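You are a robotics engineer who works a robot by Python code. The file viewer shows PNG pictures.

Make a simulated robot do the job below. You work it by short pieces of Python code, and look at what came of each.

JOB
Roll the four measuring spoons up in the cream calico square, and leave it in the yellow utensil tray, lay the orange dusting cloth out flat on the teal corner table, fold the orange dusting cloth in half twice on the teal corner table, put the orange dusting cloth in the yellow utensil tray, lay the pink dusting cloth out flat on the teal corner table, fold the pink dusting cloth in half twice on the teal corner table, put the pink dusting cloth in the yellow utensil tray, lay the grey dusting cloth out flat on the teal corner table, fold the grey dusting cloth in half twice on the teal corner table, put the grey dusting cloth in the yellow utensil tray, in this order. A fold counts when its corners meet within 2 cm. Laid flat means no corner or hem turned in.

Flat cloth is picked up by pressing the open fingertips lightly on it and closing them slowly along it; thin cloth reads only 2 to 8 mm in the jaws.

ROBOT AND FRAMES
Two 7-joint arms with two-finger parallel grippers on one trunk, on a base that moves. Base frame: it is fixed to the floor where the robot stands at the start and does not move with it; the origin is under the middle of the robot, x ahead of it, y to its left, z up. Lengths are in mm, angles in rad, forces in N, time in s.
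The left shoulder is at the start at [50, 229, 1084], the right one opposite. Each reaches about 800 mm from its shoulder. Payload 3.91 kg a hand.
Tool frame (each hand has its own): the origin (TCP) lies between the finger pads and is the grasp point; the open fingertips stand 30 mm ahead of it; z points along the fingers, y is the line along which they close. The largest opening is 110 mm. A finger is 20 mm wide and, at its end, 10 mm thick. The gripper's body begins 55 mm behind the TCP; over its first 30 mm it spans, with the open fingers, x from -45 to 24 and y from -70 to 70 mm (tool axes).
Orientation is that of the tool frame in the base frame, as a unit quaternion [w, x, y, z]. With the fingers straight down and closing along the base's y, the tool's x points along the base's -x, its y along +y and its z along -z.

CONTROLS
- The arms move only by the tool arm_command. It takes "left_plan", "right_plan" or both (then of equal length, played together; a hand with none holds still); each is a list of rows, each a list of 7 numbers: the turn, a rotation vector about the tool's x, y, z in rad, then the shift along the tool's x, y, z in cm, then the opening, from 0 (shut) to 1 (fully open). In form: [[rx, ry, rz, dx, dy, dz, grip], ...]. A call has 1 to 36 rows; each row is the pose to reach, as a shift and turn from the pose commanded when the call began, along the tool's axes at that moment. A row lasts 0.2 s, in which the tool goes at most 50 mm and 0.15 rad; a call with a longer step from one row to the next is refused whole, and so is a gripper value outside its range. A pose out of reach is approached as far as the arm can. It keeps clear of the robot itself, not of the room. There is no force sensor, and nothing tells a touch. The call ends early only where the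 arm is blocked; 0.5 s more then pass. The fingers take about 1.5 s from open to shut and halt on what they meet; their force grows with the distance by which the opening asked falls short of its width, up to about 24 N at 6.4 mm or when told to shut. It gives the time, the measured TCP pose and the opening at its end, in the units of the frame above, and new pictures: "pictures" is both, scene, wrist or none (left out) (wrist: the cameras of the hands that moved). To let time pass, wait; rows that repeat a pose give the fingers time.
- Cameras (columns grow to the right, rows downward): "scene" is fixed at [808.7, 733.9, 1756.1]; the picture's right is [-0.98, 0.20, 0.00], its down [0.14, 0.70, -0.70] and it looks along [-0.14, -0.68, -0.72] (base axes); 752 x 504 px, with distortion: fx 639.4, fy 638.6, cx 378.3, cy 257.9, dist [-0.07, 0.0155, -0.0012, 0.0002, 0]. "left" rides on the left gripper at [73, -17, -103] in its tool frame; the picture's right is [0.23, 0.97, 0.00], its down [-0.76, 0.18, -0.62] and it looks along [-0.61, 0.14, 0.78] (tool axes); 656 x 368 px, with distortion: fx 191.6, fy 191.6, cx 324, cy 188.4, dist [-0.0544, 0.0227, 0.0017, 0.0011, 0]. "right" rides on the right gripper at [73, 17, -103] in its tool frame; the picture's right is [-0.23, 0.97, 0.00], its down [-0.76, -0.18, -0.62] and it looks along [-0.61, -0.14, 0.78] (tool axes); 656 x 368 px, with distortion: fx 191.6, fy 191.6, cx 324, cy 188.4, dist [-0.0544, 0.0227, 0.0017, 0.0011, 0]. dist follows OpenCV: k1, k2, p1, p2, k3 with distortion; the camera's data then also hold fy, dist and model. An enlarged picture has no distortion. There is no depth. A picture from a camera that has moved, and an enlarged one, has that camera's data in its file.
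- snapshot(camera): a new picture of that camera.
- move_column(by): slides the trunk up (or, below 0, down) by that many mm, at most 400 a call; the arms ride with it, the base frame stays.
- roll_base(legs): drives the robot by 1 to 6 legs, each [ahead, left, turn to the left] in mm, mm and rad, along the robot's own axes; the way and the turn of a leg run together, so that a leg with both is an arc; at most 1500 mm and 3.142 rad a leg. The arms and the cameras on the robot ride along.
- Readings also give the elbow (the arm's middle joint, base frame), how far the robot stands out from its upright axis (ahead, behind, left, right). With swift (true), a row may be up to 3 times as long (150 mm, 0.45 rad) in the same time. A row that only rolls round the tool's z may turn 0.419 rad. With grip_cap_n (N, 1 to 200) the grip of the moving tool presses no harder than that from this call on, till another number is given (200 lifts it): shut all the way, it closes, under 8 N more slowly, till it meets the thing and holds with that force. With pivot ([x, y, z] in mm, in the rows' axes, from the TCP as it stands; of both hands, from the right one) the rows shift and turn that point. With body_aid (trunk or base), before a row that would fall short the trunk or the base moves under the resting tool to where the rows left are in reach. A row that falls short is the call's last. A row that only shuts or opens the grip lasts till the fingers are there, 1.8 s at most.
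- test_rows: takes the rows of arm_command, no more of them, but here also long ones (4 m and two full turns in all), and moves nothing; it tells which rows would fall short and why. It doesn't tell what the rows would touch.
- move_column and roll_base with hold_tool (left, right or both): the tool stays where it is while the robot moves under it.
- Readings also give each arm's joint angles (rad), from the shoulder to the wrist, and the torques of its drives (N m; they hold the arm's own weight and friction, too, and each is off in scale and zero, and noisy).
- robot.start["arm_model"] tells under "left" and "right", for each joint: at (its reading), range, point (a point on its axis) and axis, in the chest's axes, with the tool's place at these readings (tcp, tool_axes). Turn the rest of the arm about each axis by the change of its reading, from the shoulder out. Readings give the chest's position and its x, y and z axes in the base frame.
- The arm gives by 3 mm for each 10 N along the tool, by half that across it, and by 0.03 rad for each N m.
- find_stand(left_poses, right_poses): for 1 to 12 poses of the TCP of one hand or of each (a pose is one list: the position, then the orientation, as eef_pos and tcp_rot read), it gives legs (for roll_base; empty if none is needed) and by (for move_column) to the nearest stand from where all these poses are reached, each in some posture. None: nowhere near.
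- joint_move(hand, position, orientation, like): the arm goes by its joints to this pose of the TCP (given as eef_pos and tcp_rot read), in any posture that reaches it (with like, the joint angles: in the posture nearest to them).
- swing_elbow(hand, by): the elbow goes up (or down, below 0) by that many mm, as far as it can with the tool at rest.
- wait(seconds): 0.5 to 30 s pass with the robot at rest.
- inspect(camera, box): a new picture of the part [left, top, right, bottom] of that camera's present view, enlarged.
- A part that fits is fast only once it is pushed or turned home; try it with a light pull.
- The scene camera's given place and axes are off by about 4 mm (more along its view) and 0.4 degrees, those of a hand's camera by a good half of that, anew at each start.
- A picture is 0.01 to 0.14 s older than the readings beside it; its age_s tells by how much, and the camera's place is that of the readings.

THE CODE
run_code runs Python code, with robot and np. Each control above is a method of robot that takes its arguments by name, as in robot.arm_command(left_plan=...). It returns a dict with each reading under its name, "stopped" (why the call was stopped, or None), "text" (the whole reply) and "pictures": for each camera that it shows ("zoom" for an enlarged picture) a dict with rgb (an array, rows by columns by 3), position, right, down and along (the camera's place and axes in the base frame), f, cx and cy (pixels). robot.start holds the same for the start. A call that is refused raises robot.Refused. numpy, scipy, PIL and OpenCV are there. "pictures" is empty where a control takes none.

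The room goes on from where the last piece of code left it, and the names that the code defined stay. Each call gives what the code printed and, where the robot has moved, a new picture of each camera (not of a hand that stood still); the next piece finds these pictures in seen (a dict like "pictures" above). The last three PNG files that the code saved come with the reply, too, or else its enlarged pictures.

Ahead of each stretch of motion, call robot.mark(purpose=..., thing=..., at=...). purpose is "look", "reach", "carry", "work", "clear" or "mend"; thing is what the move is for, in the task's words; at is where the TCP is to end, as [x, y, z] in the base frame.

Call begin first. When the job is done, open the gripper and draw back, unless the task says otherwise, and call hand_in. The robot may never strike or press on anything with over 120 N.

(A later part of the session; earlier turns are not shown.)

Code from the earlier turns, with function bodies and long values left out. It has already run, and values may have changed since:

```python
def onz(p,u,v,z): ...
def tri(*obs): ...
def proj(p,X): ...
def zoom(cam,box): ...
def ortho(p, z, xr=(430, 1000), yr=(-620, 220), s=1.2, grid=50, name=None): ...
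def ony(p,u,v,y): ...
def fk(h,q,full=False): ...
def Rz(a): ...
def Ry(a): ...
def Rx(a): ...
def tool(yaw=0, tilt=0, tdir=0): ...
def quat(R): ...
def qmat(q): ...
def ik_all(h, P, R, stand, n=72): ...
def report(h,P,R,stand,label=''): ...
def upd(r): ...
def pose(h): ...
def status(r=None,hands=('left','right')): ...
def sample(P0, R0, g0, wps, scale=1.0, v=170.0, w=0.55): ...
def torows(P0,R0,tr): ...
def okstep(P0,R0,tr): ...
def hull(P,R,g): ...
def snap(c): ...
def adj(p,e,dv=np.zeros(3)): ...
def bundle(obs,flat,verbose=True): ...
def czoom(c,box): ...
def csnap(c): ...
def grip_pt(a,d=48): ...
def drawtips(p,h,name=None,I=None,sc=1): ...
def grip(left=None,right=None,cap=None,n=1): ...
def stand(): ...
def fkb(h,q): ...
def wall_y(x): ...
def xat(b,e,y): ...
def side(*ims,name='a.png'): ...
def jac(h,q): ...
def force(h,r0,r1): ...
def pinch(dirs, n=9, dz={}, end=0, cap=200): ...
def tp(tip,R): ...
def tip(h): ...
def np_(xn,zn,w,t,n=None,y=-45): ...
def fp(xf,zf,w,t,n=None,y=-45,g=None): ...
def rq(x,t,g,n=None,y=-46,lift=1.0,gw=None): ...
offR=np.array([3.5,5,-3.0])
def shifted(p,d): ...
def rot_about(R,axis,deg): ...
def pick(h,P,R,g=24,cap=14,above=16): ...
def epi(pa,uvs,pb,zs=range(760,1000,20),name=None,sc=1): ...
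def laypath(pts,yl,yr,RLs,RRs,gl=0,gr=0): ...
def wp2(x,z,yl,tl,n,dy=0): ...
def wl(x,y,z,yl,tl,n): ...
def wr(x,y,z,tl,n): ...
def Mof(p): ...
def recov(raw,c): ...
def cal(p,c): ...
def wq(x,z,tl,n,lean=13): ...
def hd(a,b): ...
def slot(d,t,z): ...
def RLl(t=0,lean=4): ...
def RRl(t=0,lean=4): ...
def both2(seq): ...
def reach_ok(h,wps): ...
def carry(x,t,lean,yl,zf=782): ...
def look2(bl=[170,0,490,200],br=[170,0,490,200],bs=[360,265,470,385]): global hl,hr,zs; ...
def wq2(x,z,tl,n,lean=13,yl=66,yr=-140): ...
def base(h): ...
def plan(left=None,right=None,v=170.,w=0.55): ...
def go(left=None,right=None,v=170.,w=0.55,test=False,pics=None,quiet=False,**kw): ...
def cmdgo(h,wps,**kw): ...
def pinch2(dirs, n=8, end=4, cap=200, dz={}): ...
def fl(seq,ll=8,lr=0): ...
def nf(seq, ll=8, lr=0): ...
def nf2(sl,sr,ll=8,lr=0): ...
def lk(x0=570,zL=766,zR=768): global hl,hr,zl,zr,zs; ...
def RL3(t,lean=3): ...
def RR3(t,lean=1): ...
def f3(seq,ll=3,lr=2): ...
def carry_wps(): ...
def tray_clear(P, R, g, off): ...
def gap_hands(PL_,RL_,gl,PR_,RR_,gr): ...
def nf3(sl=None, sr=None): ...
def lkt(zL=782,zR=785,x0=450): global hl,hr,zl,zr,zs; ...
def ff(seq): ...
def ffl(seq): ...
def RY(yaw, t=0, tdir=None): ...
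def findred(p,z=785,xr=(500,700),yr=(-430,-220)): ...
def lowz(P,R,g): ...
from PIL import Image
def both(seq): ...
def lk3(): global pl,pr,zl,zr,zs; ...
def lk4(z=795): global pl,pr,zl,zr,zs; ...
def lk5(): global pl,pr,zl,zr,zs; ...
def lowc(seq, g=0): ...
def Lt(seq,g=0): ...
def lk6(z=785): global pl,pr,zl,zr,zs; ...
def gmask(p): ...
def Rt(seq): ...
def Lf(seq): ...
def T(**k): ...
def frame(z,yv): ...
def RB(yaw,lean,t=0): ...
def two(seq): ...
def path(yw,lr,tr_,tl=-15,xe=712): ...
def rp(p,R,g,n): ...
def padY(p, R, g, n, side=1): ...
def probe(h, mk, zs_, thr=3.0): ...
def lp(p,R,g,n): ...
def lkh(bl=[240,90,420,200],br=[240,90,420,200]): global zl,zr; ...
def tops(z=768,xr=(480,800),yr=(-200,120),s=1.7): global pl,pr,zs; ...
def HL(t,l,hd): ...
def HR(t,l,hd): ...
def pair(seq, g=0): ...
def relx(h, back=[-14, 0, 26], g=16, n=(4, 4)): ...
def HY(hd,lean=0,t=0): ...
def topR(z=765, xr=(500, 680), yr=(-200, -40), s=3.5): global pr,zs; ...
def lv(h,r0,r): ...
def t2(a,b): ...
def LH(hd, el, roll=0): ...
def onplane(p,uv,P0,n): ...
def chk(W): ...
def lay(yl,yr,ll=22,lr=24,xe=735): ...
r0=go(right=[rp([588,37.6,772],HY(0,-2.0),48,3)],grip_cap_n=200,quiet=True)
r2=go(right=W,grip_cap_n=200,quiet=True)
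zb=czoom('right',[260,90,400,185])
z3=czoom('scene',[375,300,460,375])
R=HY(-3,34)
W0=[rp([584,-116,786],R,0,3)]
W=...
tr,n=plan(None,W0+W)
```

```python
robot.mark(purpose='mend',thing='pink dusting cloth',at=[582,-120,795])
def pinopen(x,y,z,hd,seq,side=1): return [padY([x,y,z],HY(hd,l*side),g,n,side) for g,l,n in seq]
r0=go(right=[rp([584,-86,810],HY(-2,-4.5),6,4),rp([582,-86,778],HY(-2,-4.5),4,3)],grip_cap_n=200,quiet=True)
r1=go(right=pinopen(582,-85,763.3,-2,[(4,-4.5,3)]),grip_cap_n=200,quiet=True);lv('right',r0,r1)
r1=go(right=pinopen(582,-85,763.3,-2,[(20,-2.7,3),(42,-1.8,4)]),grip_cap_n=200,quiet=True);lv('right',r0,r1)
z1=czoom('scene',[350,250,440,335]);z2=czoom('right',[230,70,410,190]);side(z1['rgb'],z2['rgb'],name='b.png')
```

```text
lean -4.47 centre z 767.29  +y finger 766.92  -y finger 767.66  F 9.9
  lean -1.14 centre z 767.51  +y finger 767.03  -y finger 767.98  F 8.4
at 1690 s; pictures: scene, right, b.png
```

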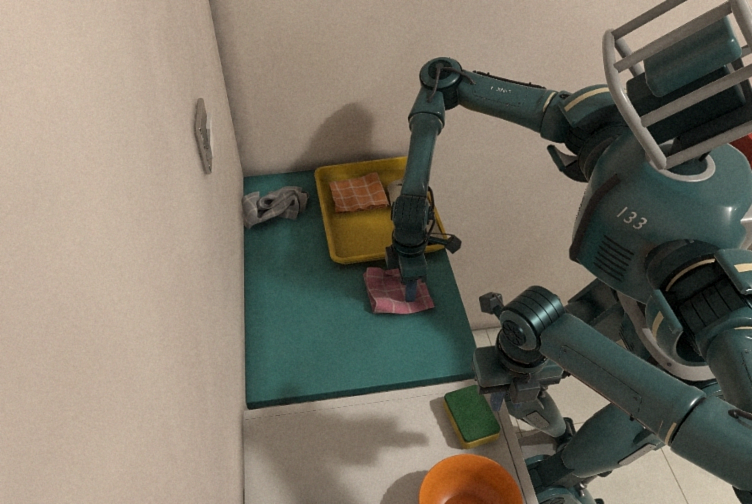

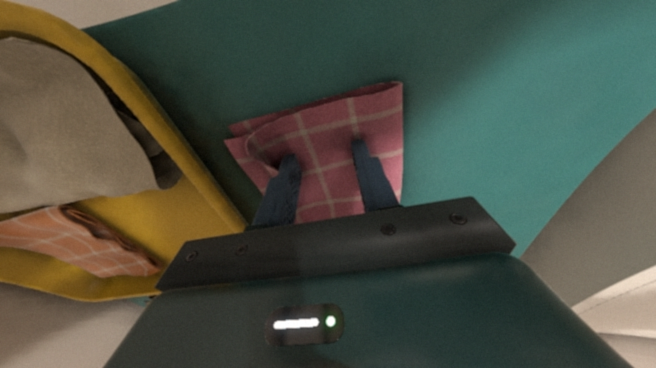

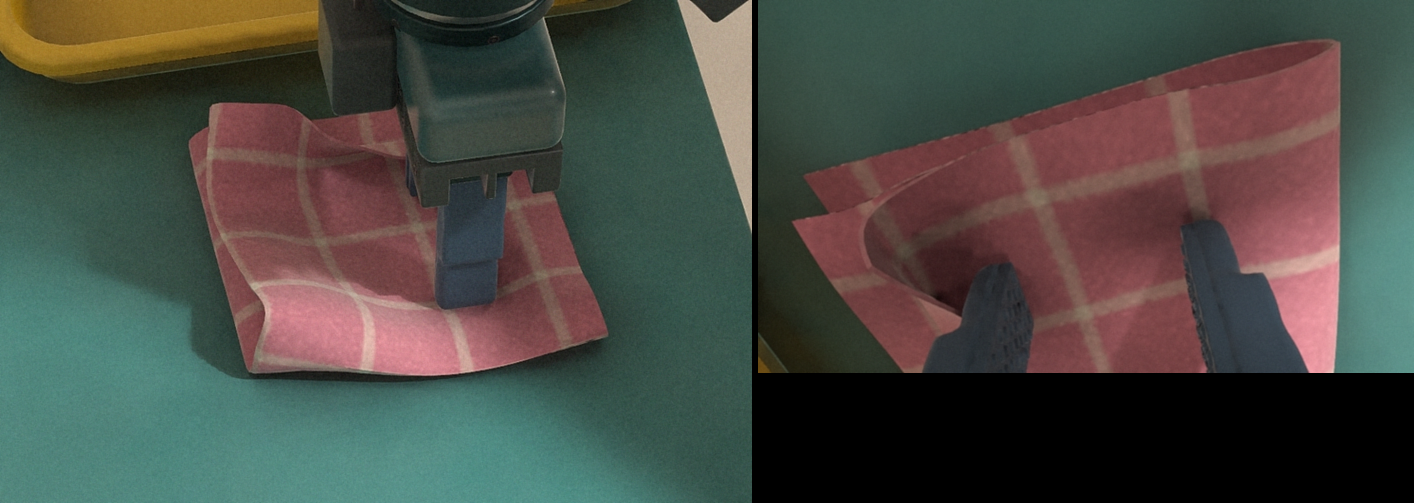

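```python
r1=go(right=pinopen(582,-85,763.3,-2,[(68,-1.5,4)]),grip_cap_n=200,quiet=True);lv('right',r0,r1)
robot.mark(purpose='clear',thing='pink dusting cloth',at=[590,-85,880])
r=go(right=[rp([581,-119,785],HY(-2,-1),68,3),rp([586,-100,830],HY(-2,0),50,3),rp([592,-75,845],HY(-2,0),34,3)],grip_cap_n=200)
topR(767,(500,700),(-210,20),2.6)
z1=shifted(czoom('scene',[395,252,445,297]),offR);z2=czoom('right',[205,65,285,130]);side(z1['rgb'],z2['rgb'],name='b.png')
```

```text
lean -1.03 centre z 767.71  +y finger 767.05  -y finger 768.36  F 8.0
t 1693.2 stopped: None
  right [591.7, -73.7, 875.5] z [ 0.  0. -1.] x [-1.    0.04  0.  ] w 33.6 elb [ 465. -340. 1125.] q [ 1.76  0.7  -1.86  1.96 -1.5   1.37 -1.91]
at 1693 s; pictures: scene, right, a.png, b.png
```

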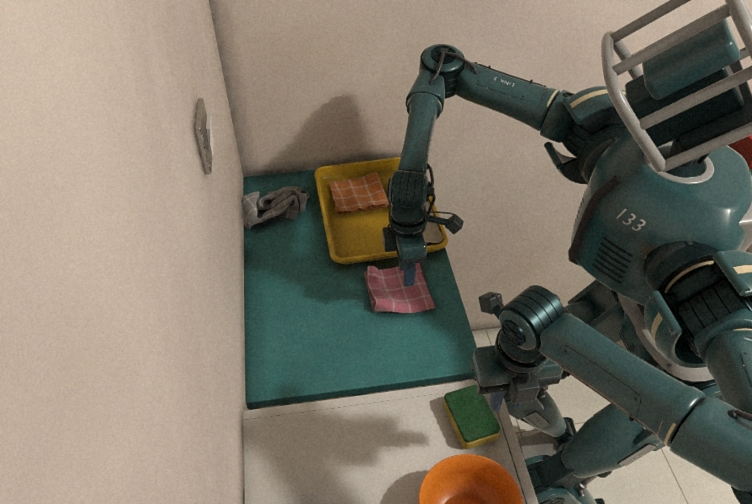

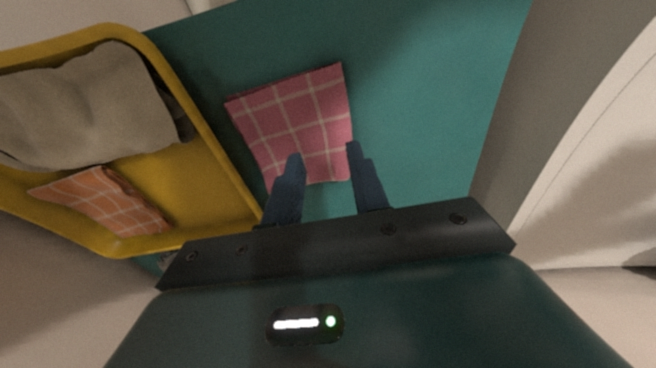

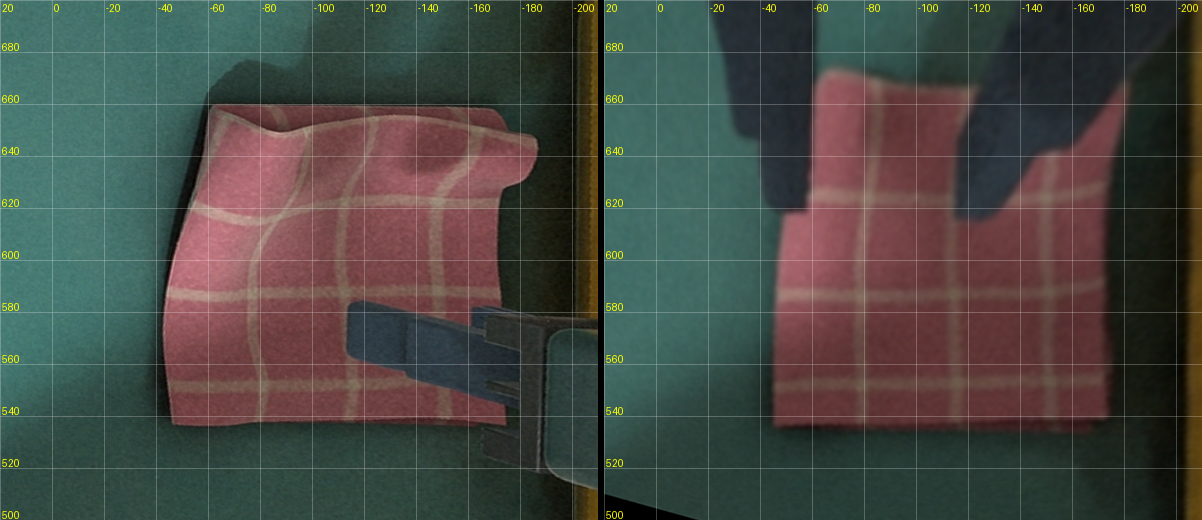

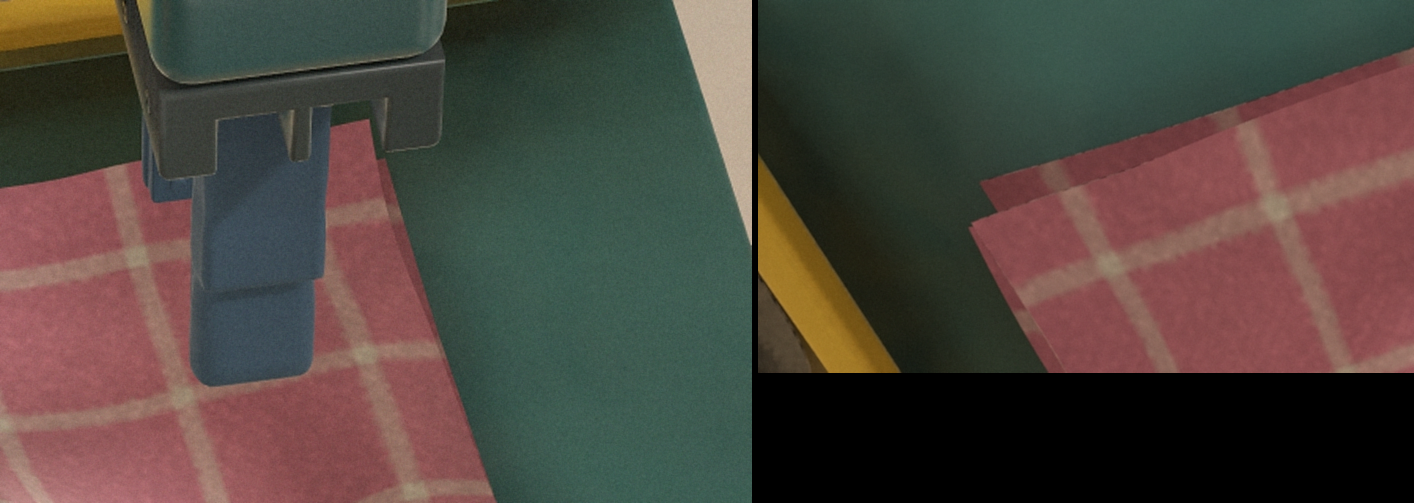

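```python
print('top',tri((z1,369,120),(z2,973-758,224)),'bottom',tri((z1,385,159),(z2,981-758,182)))
robot.wait(seconds=2)
robot.mark(purpose='reach',thing='pink dusting cloth',at=[596,-59,795])
r0=go(right=[rp([595,-60,805],HY(-4,-1),33,3),rp([596,-59,778],HY(-4,-1),33,3)],grip_cap_n=200,quiet=True)
za=czoom('right',[260,100,390,185])
topR(769,(520,680),(-110,-10),4)
Image.fromarray(za['rgb']).save('b.png')
```

```text
top (array([ 539.00379381, -167.98064458,  774.23485499]), [0.8, 0.8]) bottom (array([ 534.42510237, -170.24546816,  759.81670185]), [0.5, 0.5])
at 1697 s; pictures: scene, right, a.png, b.png
```

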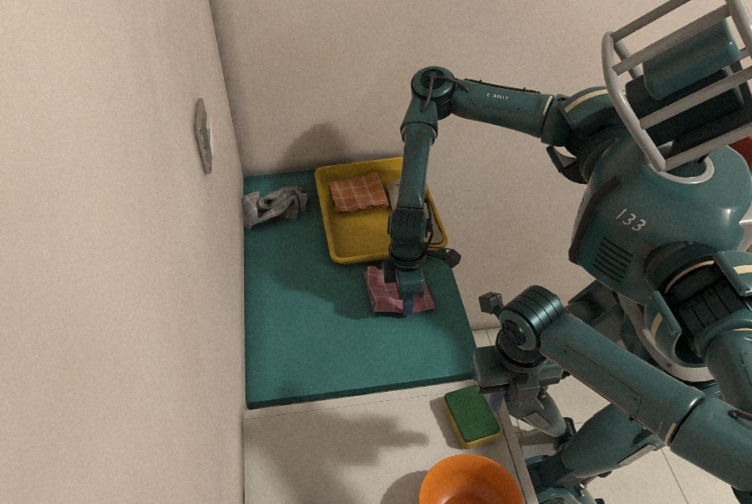

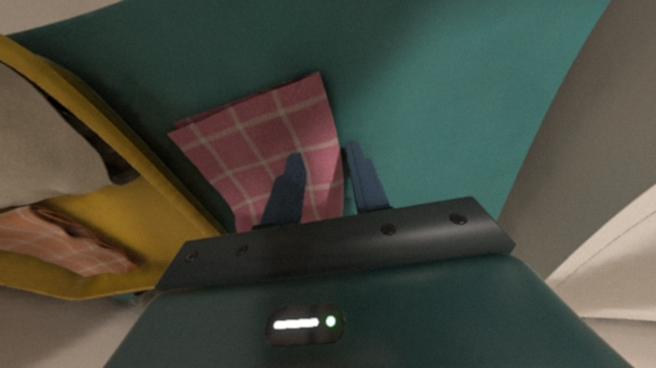

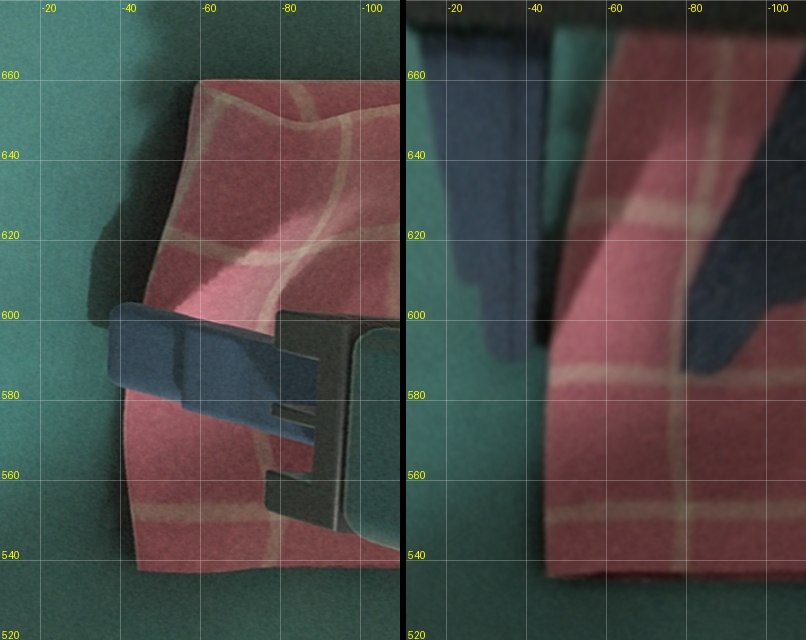

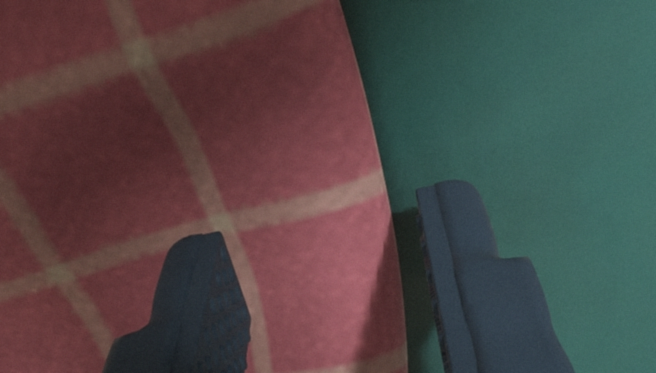

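```python
r1=go(right=[rp([596,-58.5,762.7],HY(-4,-1.5),33,3)],grip_cap_n=200,quiet=True);lv('right',r0,r1)
r2=go(right=[padY([595,-75,762.7],HY(-4,-2.2),16,6,-1)],grip_cap_n=200,quiet=True);lv('right',r0,r2)
zb=czoom('right',[240,80,390,185]);z3=czoom('scene',[355,255,445,330]);side(zb['rgb'],z3['rgb'],name='b.png')
```

```text
lean -1.49 centre z 765.91  +y finger 765.39  -y finger 766.43  F 9.7
  lean -2.05 centre z 766.32  +y finger 765.91  -y finger 766.72  F 11.5
at 1699 s; pictures: scene, right, b.png
```

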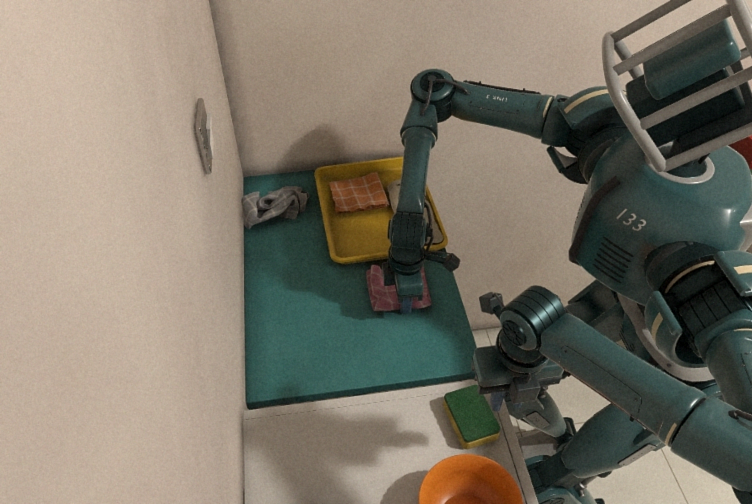

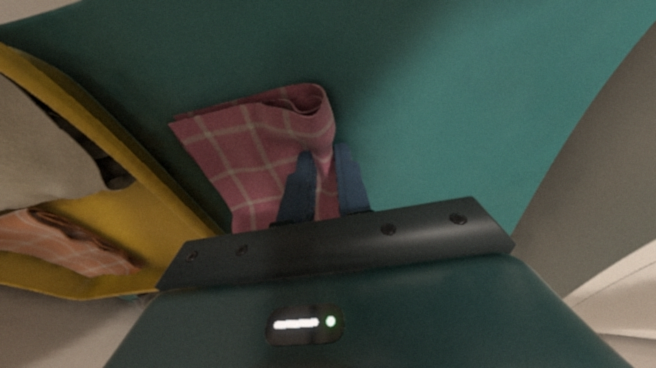

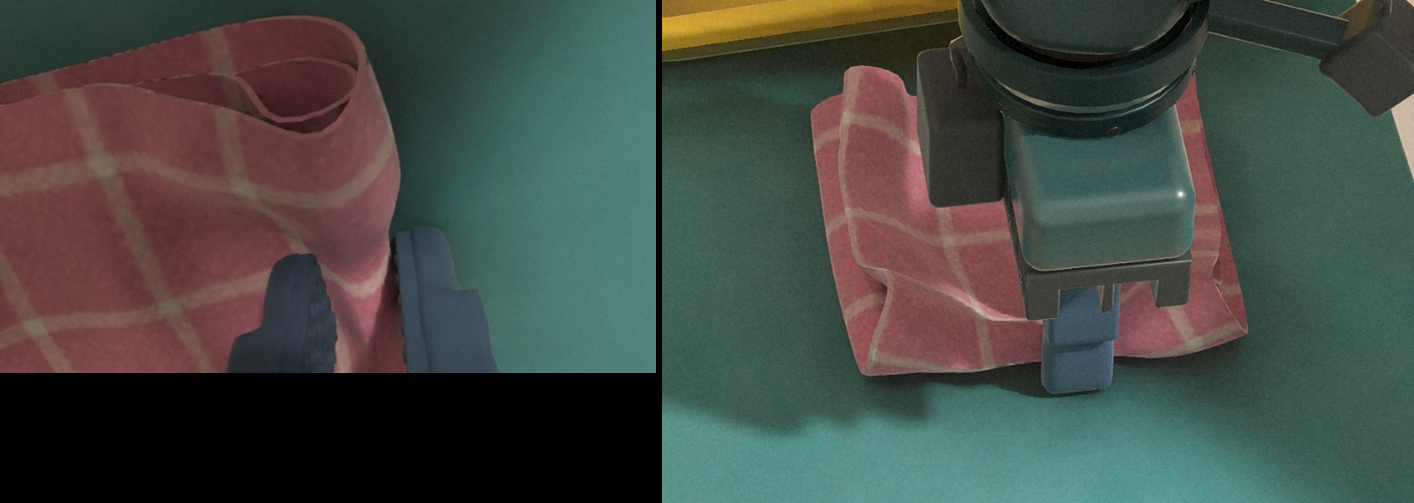

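```python
r2=go(right=[padY([595,-75,763],HY(-4,-3.5),8,3,-1)],grip_cap_n=200,quiet=True);lv('right',r0,r2)
r=pinch2({'right':[0,-0.4,0]},n=2,end=0,cap=10)
robot.mark(purpose='carry',thing='pink dusting cloth',at=[632,-290,805])
r=go(right=[rp([595,-72,792],HY(-4,-4),0,4)],grip_cap_n=10)
zb=czoom('right',[200,60,390,185]);z3=czoom('scene',[355,255,445,330]);side(zb['rgb'],z3['rgb'],name='b.png')
```

```text
lean -3.32 centre z 766.15  +y finger 765.75  -y finger 766.55  F 9.5
t 1701.3 stopped: None
  right [596.3, -69.5, 796.2] z [ 0.   -0.06 -1.  ] x [-1.    0.08 -0.01] w 4.1 elb [ 484. -317. 1091.] q [ 1.62  0.6  -1.96  1.87 -1.66  1.27 -1.83]
t 1702.4 stopped: None
  right [595.8, -68.9, 822.4] z [-0.01 -0.06 -1.  ] x [-1.    0.07  0.01] w 4.1 elb [ 482. -319. 1104.] q [ 1.67  0.61 -1.93  1.89 -1.6   1.32 -1.84]
at 1703 s; pictures: scene, right, b.png
```

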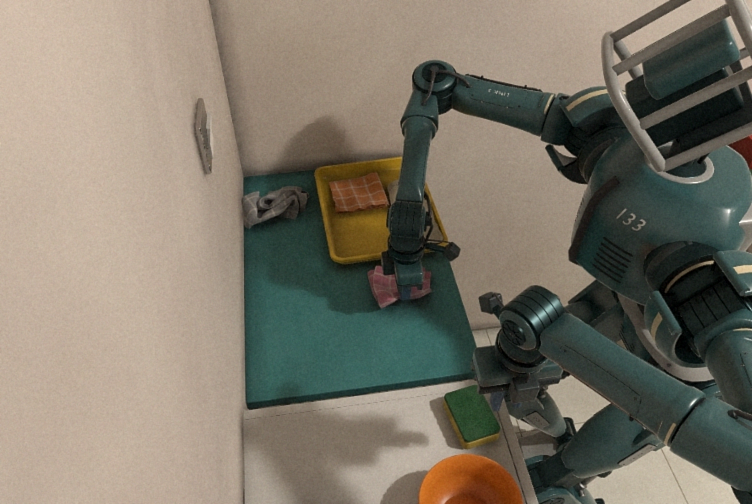

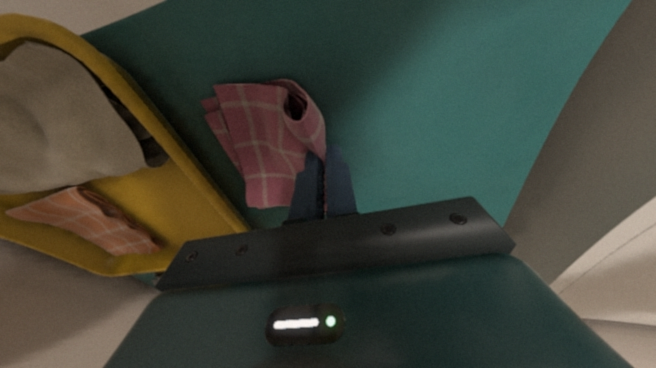

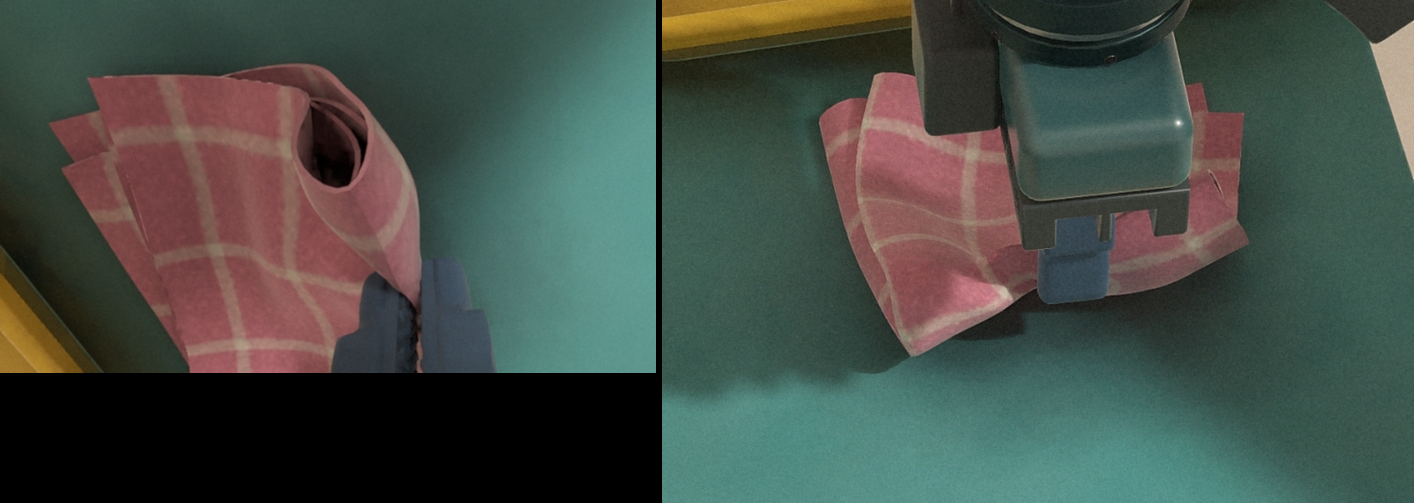

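```python
robot.mark(purpose='mend',thing='pink dusting cloth',at=[596,-66,800])
r=go(right=[rp([595,-74,775],HY(-4,-4),0,3),rp([595,-73,767.5],HY(-4,-3.5),0,2)],grip_cap_n=10,quiet=True)
r=go(right=[padY([595,-76,767.5],HY(-4,-3),20,3,-1),padY([595,-76,770],HY(-4,-2),40,3,-1),rp([596,-64,800],HY(-4,-1),52,3)],grip_cap_n=200)
zb=czoom('right',[180,60,390,195]);z3=czoom('scene',[355,255,445,330]);side(zb['rgb'],z3['rgb'],name='b.png')
topR(768,(500,700),(-210,0),2.8)
```

```text
t 1706.2 stopped: None
  right [596.1, -62.1, 830.6] z [-0.   -0.02 -1.  ] x [-1.    0.07 -0.  ] w 52.2 elb [ 480. -323. 1103.] q [ 1.66  0.63 -1.89  1.9  -1.59  1.31 -1.85]
at 1706 s; pictures: scene, right, b.png, a.png
```

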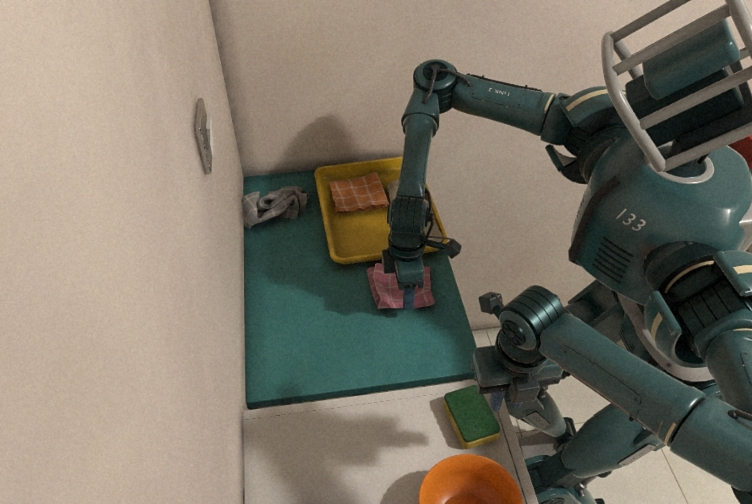

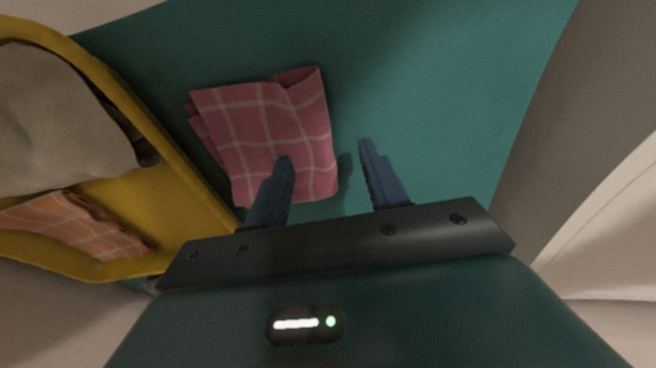

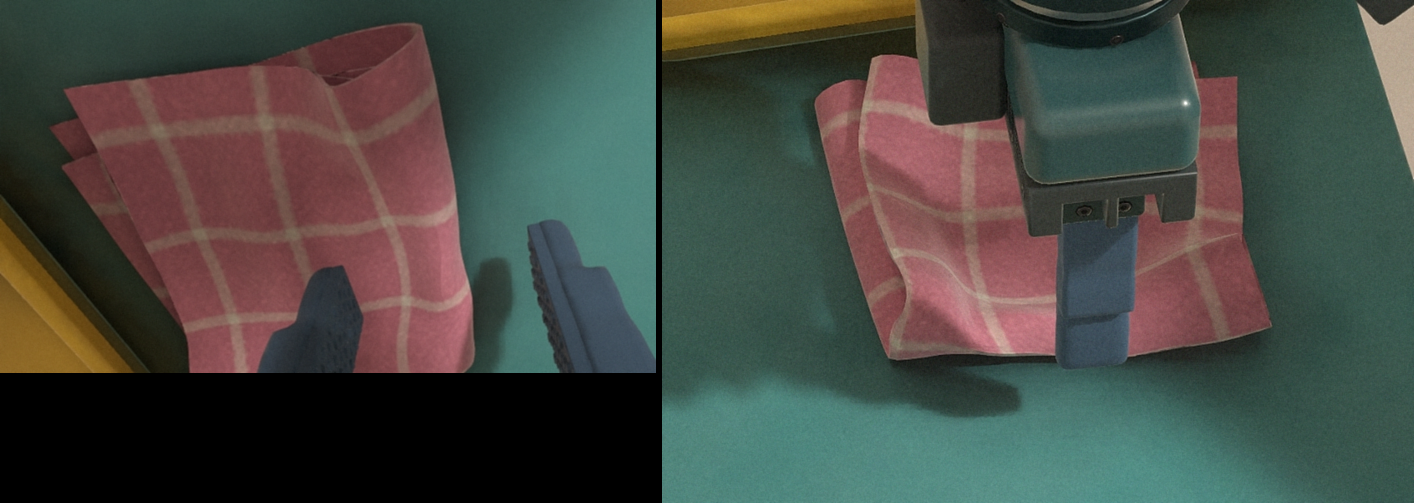

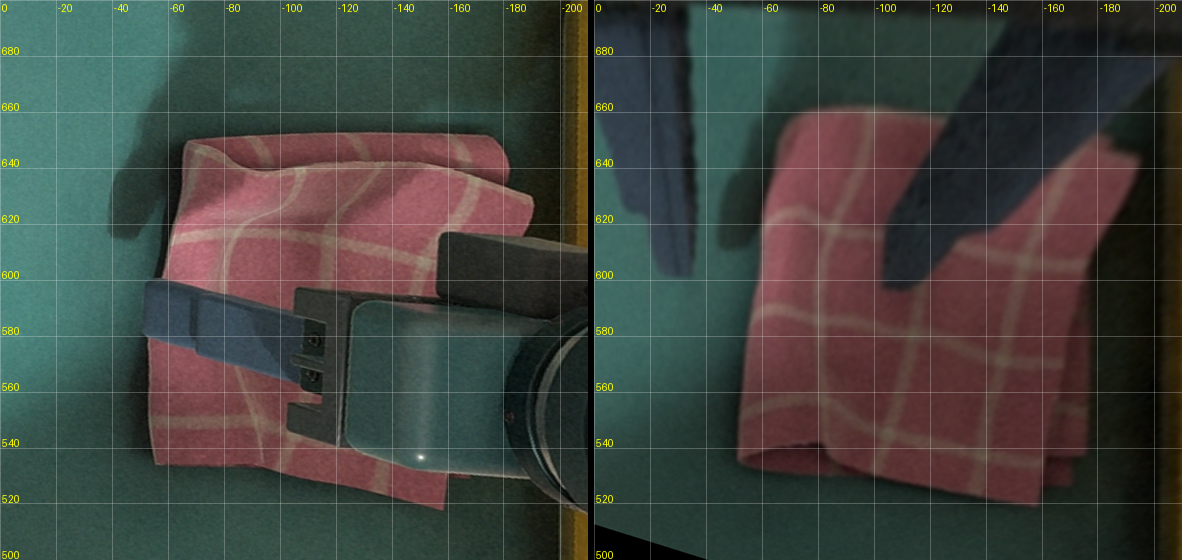

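```python
robot.mark(purpose='reach',thing='pink dusting cloth',at=[592,-77,793])
r0=go(right=[rp([592,-77.5,785],HY(-6,-1.2),52,3)],grip_cap_n=200,quiet=True)
r1=go(right=[rp([592,-77.5,760.5],HY(-6,-1.2),52,4)],grip_cap_n=200,quiet=True);lv('right',r0,r1)
za=czoom('right',[220,70,390,190])
r2=go(right=[padY([589.5,-103,760.5],HY(-6,-1.8),26,7,-1)],grip_cap_n=200,quiet=True);lv('right',r0,r2)
zb=czoom('right',[220,70,390,190]);z3=czoom('scene',[355,255,445,330]);side(za['rgb'],zb['rgb'],name='b.png');Image.fromarray(z3['rgb']).save('c.png')
```

```text
lean -1.25 centre z 765.41  +y finger 764.77  -y finger 766.05  F 12.9
  lean -1.70 centre z 765.81  +y finger 765.30  -y finger 766.33  F 11.5
at 1710 s; pictures: scene, right, b.png, c.png
```

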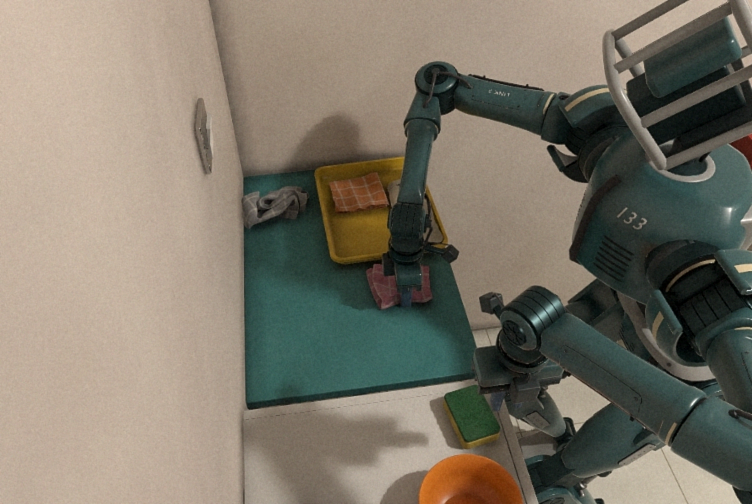

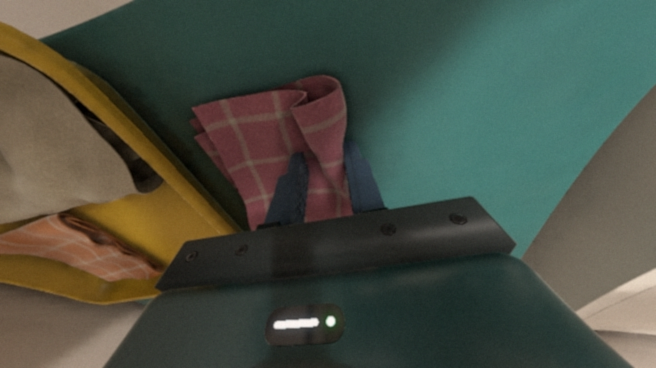

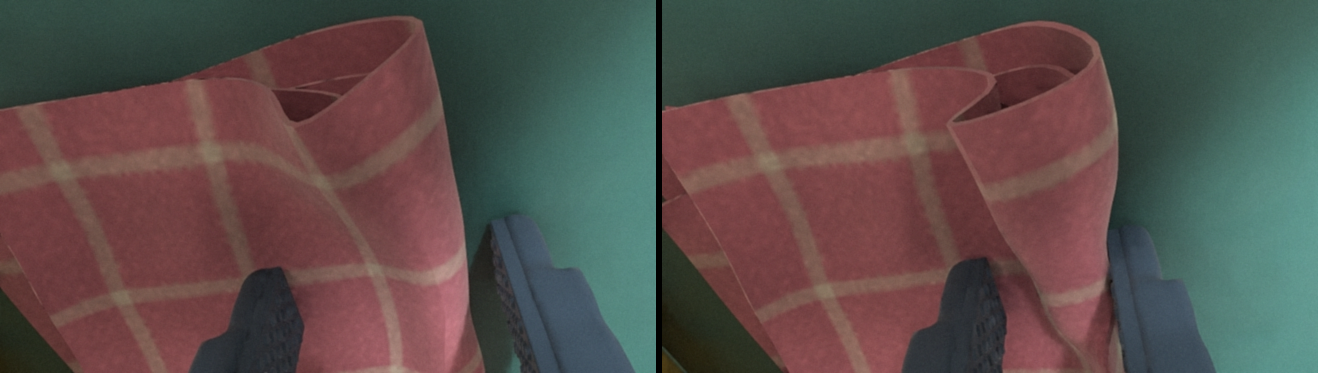

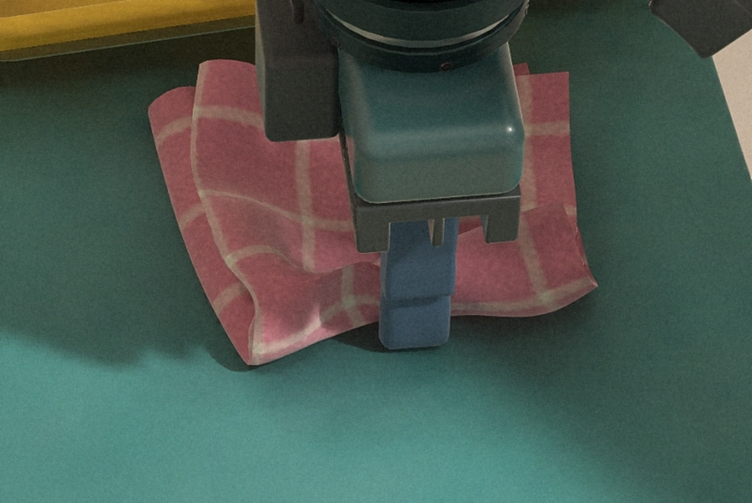

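```python
r2=go(right=[padY([589.5,-103,760.5],HY(-6,-3.2),10,5,-1)],grip_cap_n=200,quiet=True);lv('right',r0,r2)
za=czoom('right',[220,60,390,190])
r=pinch2({'right':[0,-0.4,0]},n=2,end=0,cap=9)
robot.mark(purpose='carry',thing='pink dusting cloth',at=[632,-320,805])
r=go(right=[rp([590,-101,795],HY(-6,-4),0,4)],grip_cap_n=9)
zb=czoom('right',[220,60,390,190]);z3=czoom('scene',[355,245,445,320]);side(za['rgb'],zb['rgb'],name='b.png');Image.fromarray(z3['rgb']).save('c.png')
```

```text
lean -2.86 centre z 765.94  +y finger 765.50  -y finger 766.37  F 12.7
t 1712.3 stopped: None
  right [591.8, -97.3, 796.1] z [-0.   -0.05 -1.  ] x [-0.99  0.1  -0.  ] w 11.5 elb [ 467. -340. 1091.] q [ 1.62  0.7  -1.96  1.91 -1.68  1.26 -1.86]
t 1713.7 stopped: None
  right [590.3, -98.2, 825.3] z [-0.01 -0.07 -1.  ] x [-0.99  0.1   0.  ] w 3.9 elb [ 466. -342. 1106.] q [ 1.67  0.7  -1.94  1.94 -1.62  1.33 -1.85]
at 1714 s; pictures: scene, right, b.png, c.png
```

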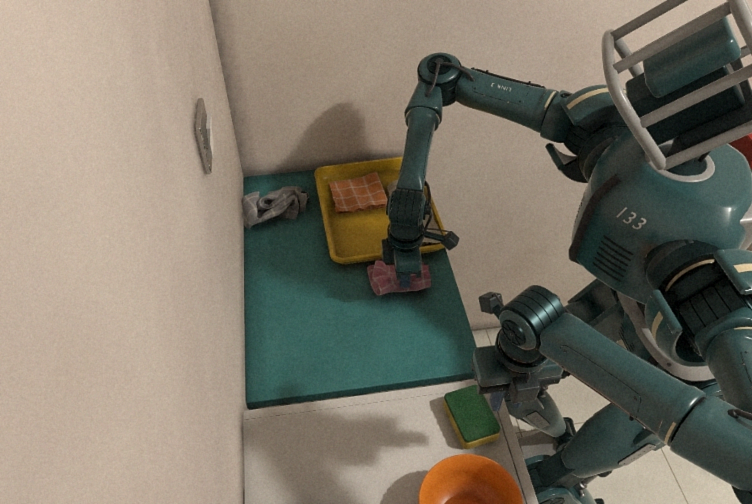

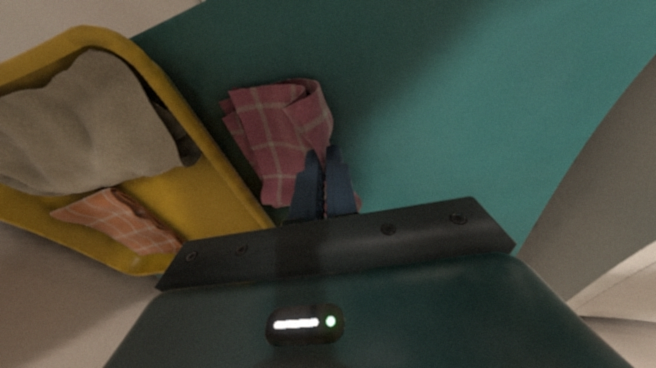

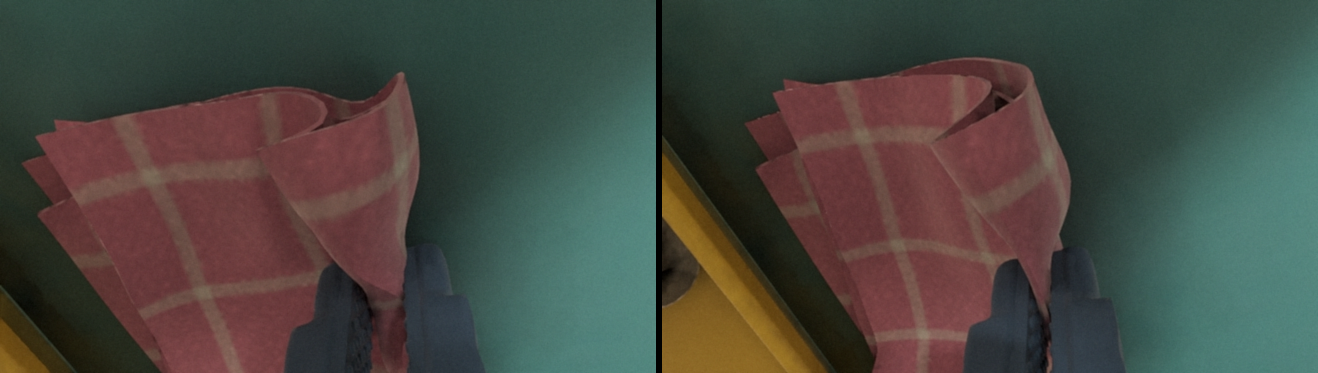

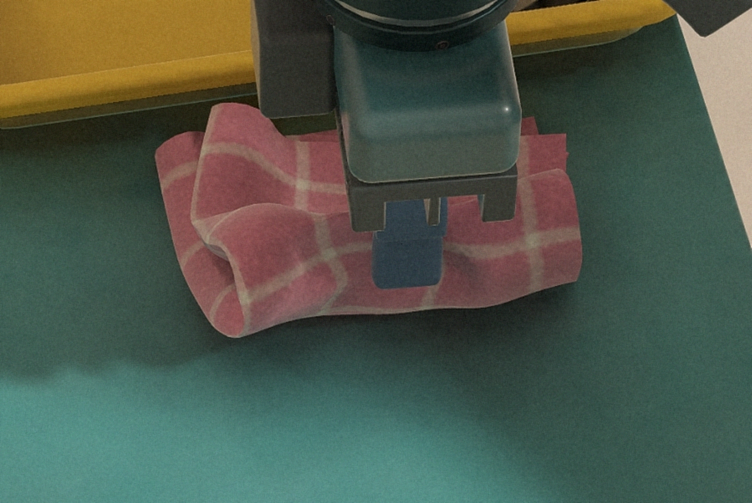

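```python
W=[rp([592,-108,845],HY(-5,-8),0,4),rp([600,-135,910],HY(-4,-14),0,4),rp([622,-270,930],HY(-3,-20),0,6),rp([632,-400,915],HY(-2,-25),0,6)]
if go(right=W,test=True):
    r=go(right=W,grip_cap_n=9);robot.wait(seconds=1)
    z3=shifted(czoom('scene',[310,130,420,240]),offR);zb=czoom('right',[200,40,440,210]);side(z3['rgb'],zb['rgb'],name='b.png')
```

```text
right rows 20 min tip z 802 body z 882 max x 682 y -429..-15
every row is in reach
t 1718.1 stopped: None
  right [632.8, -387.1, 941.8] z [-0.02 -0.42 -0.91] x [-1.    0.04 -0.  ] w 3.9 elb [ 359. -420. 1142.] q [ 2.    1.1  -2.05  1.66 -1.77  1.67 -2.65]
at 1719 s; pictures: scene, right, b.png
```

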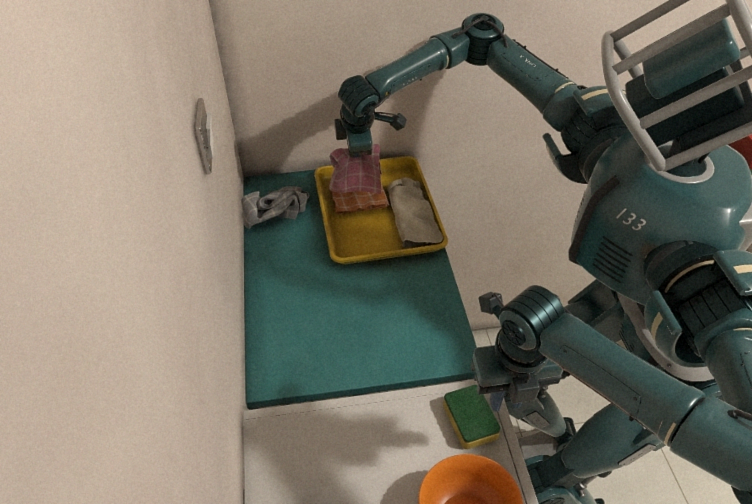

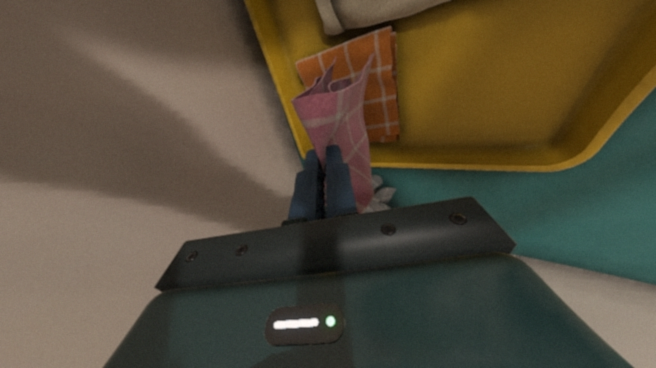

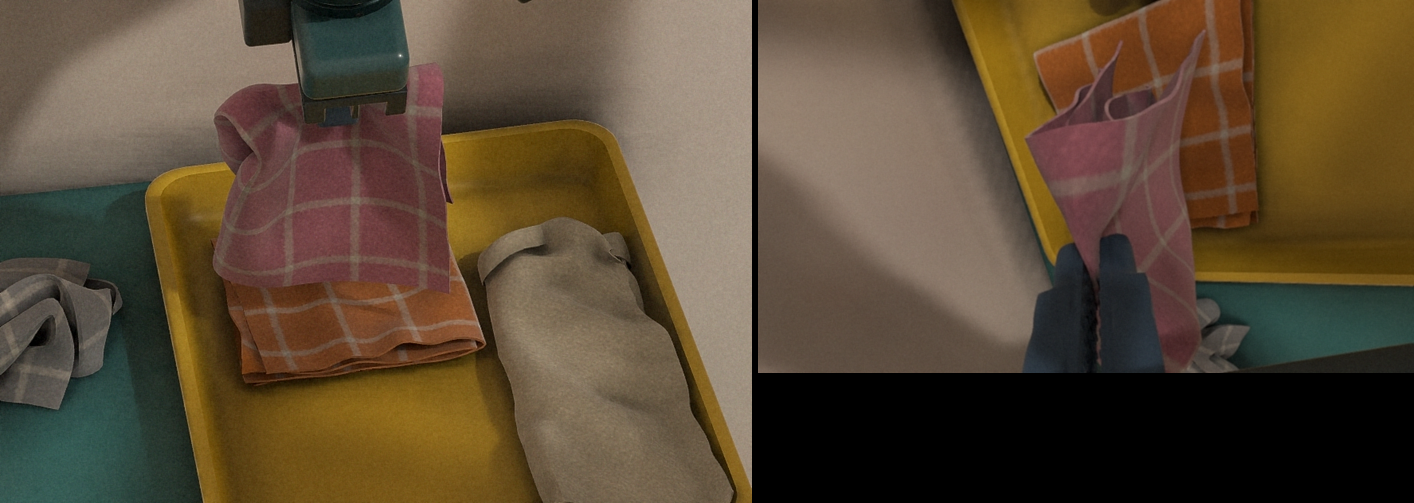

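```python
print('lower',tri((z3,450,291),(zb,1204-758,32)));print('upper',tri((z3,451,202),(zb,1122-758,41)));print('apex end',tri((z3,440,66),(zb,1027-758,138)));print(tip('right'))
z3=shifted(czoom('scene',[360,140,400,200]),offR);zb=czoom('right',[285,45,385,115]);side(z3['rgb'],zb['rgb'],name='b.png')
```

```text
lower (array([ 577.76991486, -382.11277525,  796.56398549]), [1.2, 1.2])
upper (array([ 570.79052586, -408.42883748,  832.1495785 ]), [0.3, 0.3])
apex end (array([ 579.69838716, -402.16610955,  923.75480293]), [3.0, 3.0])
[ 632.32189563 -399.63132301  914.54679175]
at 1719 s; pictures: b.png
```

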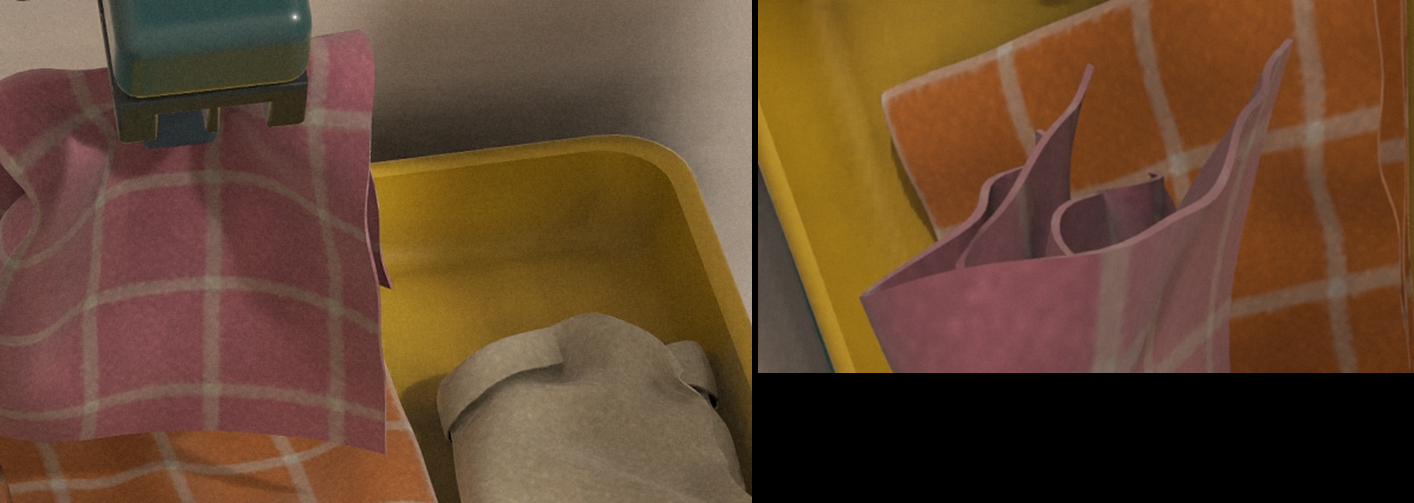

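```python
R=HY(-1,-25)
W=[rp([634,-455,912],R,0,4),rp([634,-440,895],R,0,2),rp([634,-408,880],R,0,3),rp([634,-372,862],R,0,3),rp([634,-348,846],R,0,3)]
if T(right=W):
    r=go(right=W,grip_cap_n=9)
    z3=shifted(czoom('scene',[320,150,410,235]),offR);zb=czoom('right',[220,30,420,190]);side(z3['rgb'],zb['rgb'],name='b.png')
```

```text
t 1722.5 stopped: None
  right [634.2, -334.1, 873.3] z [-0.01 -0.42 -0.91] x [-1.    0.02  0.  ] w 3.9 elb [ 389. -406. 1127.] q [ 1.86  1.01 -2.08  1.73 -1.8   1.56 -2.45]
at 1723 s; pictures: scene, right, b.png
```

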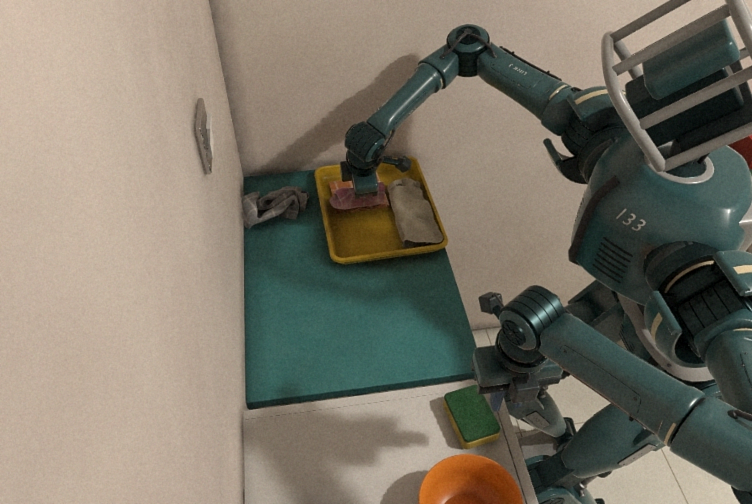

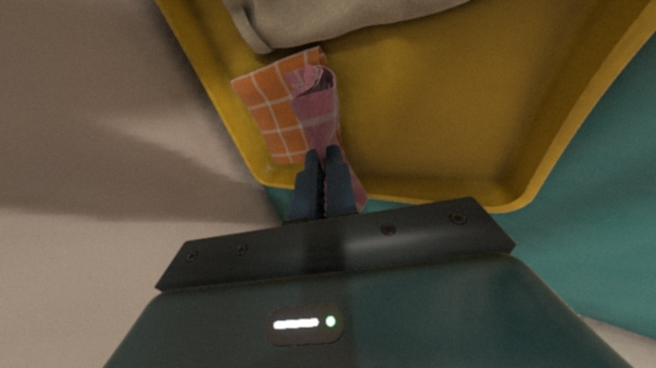

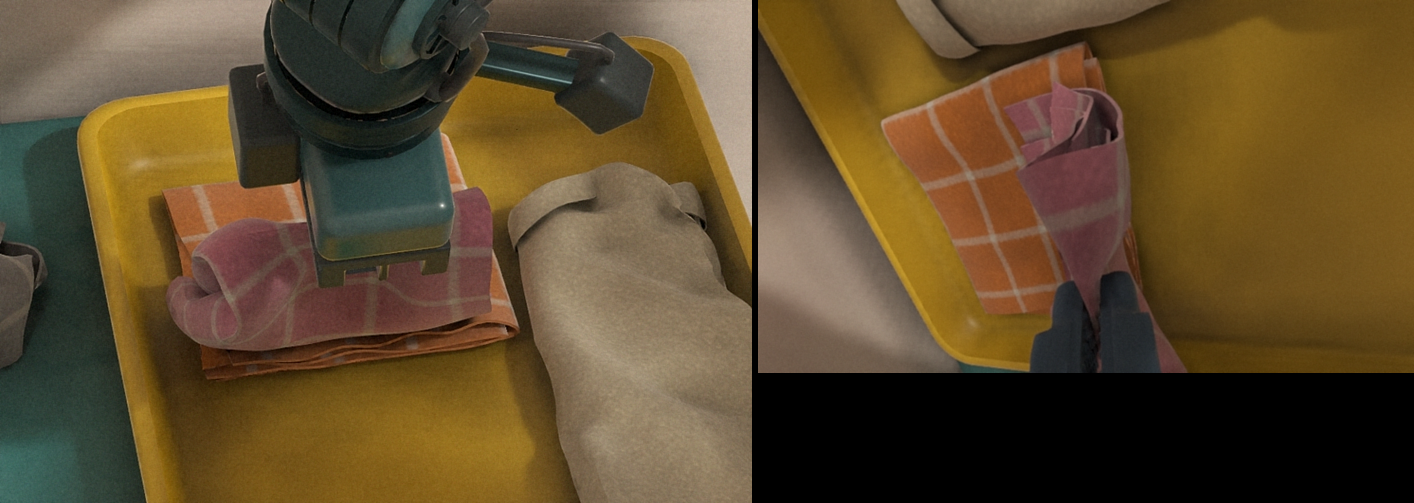

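```python
for uv in [(1005,105),(1020,148),(1058,82)]: print(np.round(onz(zb,uv[0]-758,uv[1],779)))
W=[rp([635,-366,866],R,0,3),rp([637,-394,866],HY(-1,-28),0,3)]
if T(right=W):
    r=go(right=W,grip_cap_n=9)
    z3=shifted(czoom('scene',[320,145,410,230]),offR);zb=czoom('right',[255,45,375,135]);side(z3['rgb'],zb['rgb'],name='b.png')
```

```text
[ 574. -410.  779.]
[ 592. -409.  779.]
[ 571. -381.  779.]
t 1724.3 stopped: None
  right [637.4, -379.2, 892.1] z [-0.01 -0.46 -0.89] x [-1.    0.02  0.  ] w 3.9 elb [ 374. -415. 1129.] q [ 1.9   1.06 -2.09  1.67 -1.84  1.59 -2.57]
at 1725 s; pictures: scene, right, b.png
```

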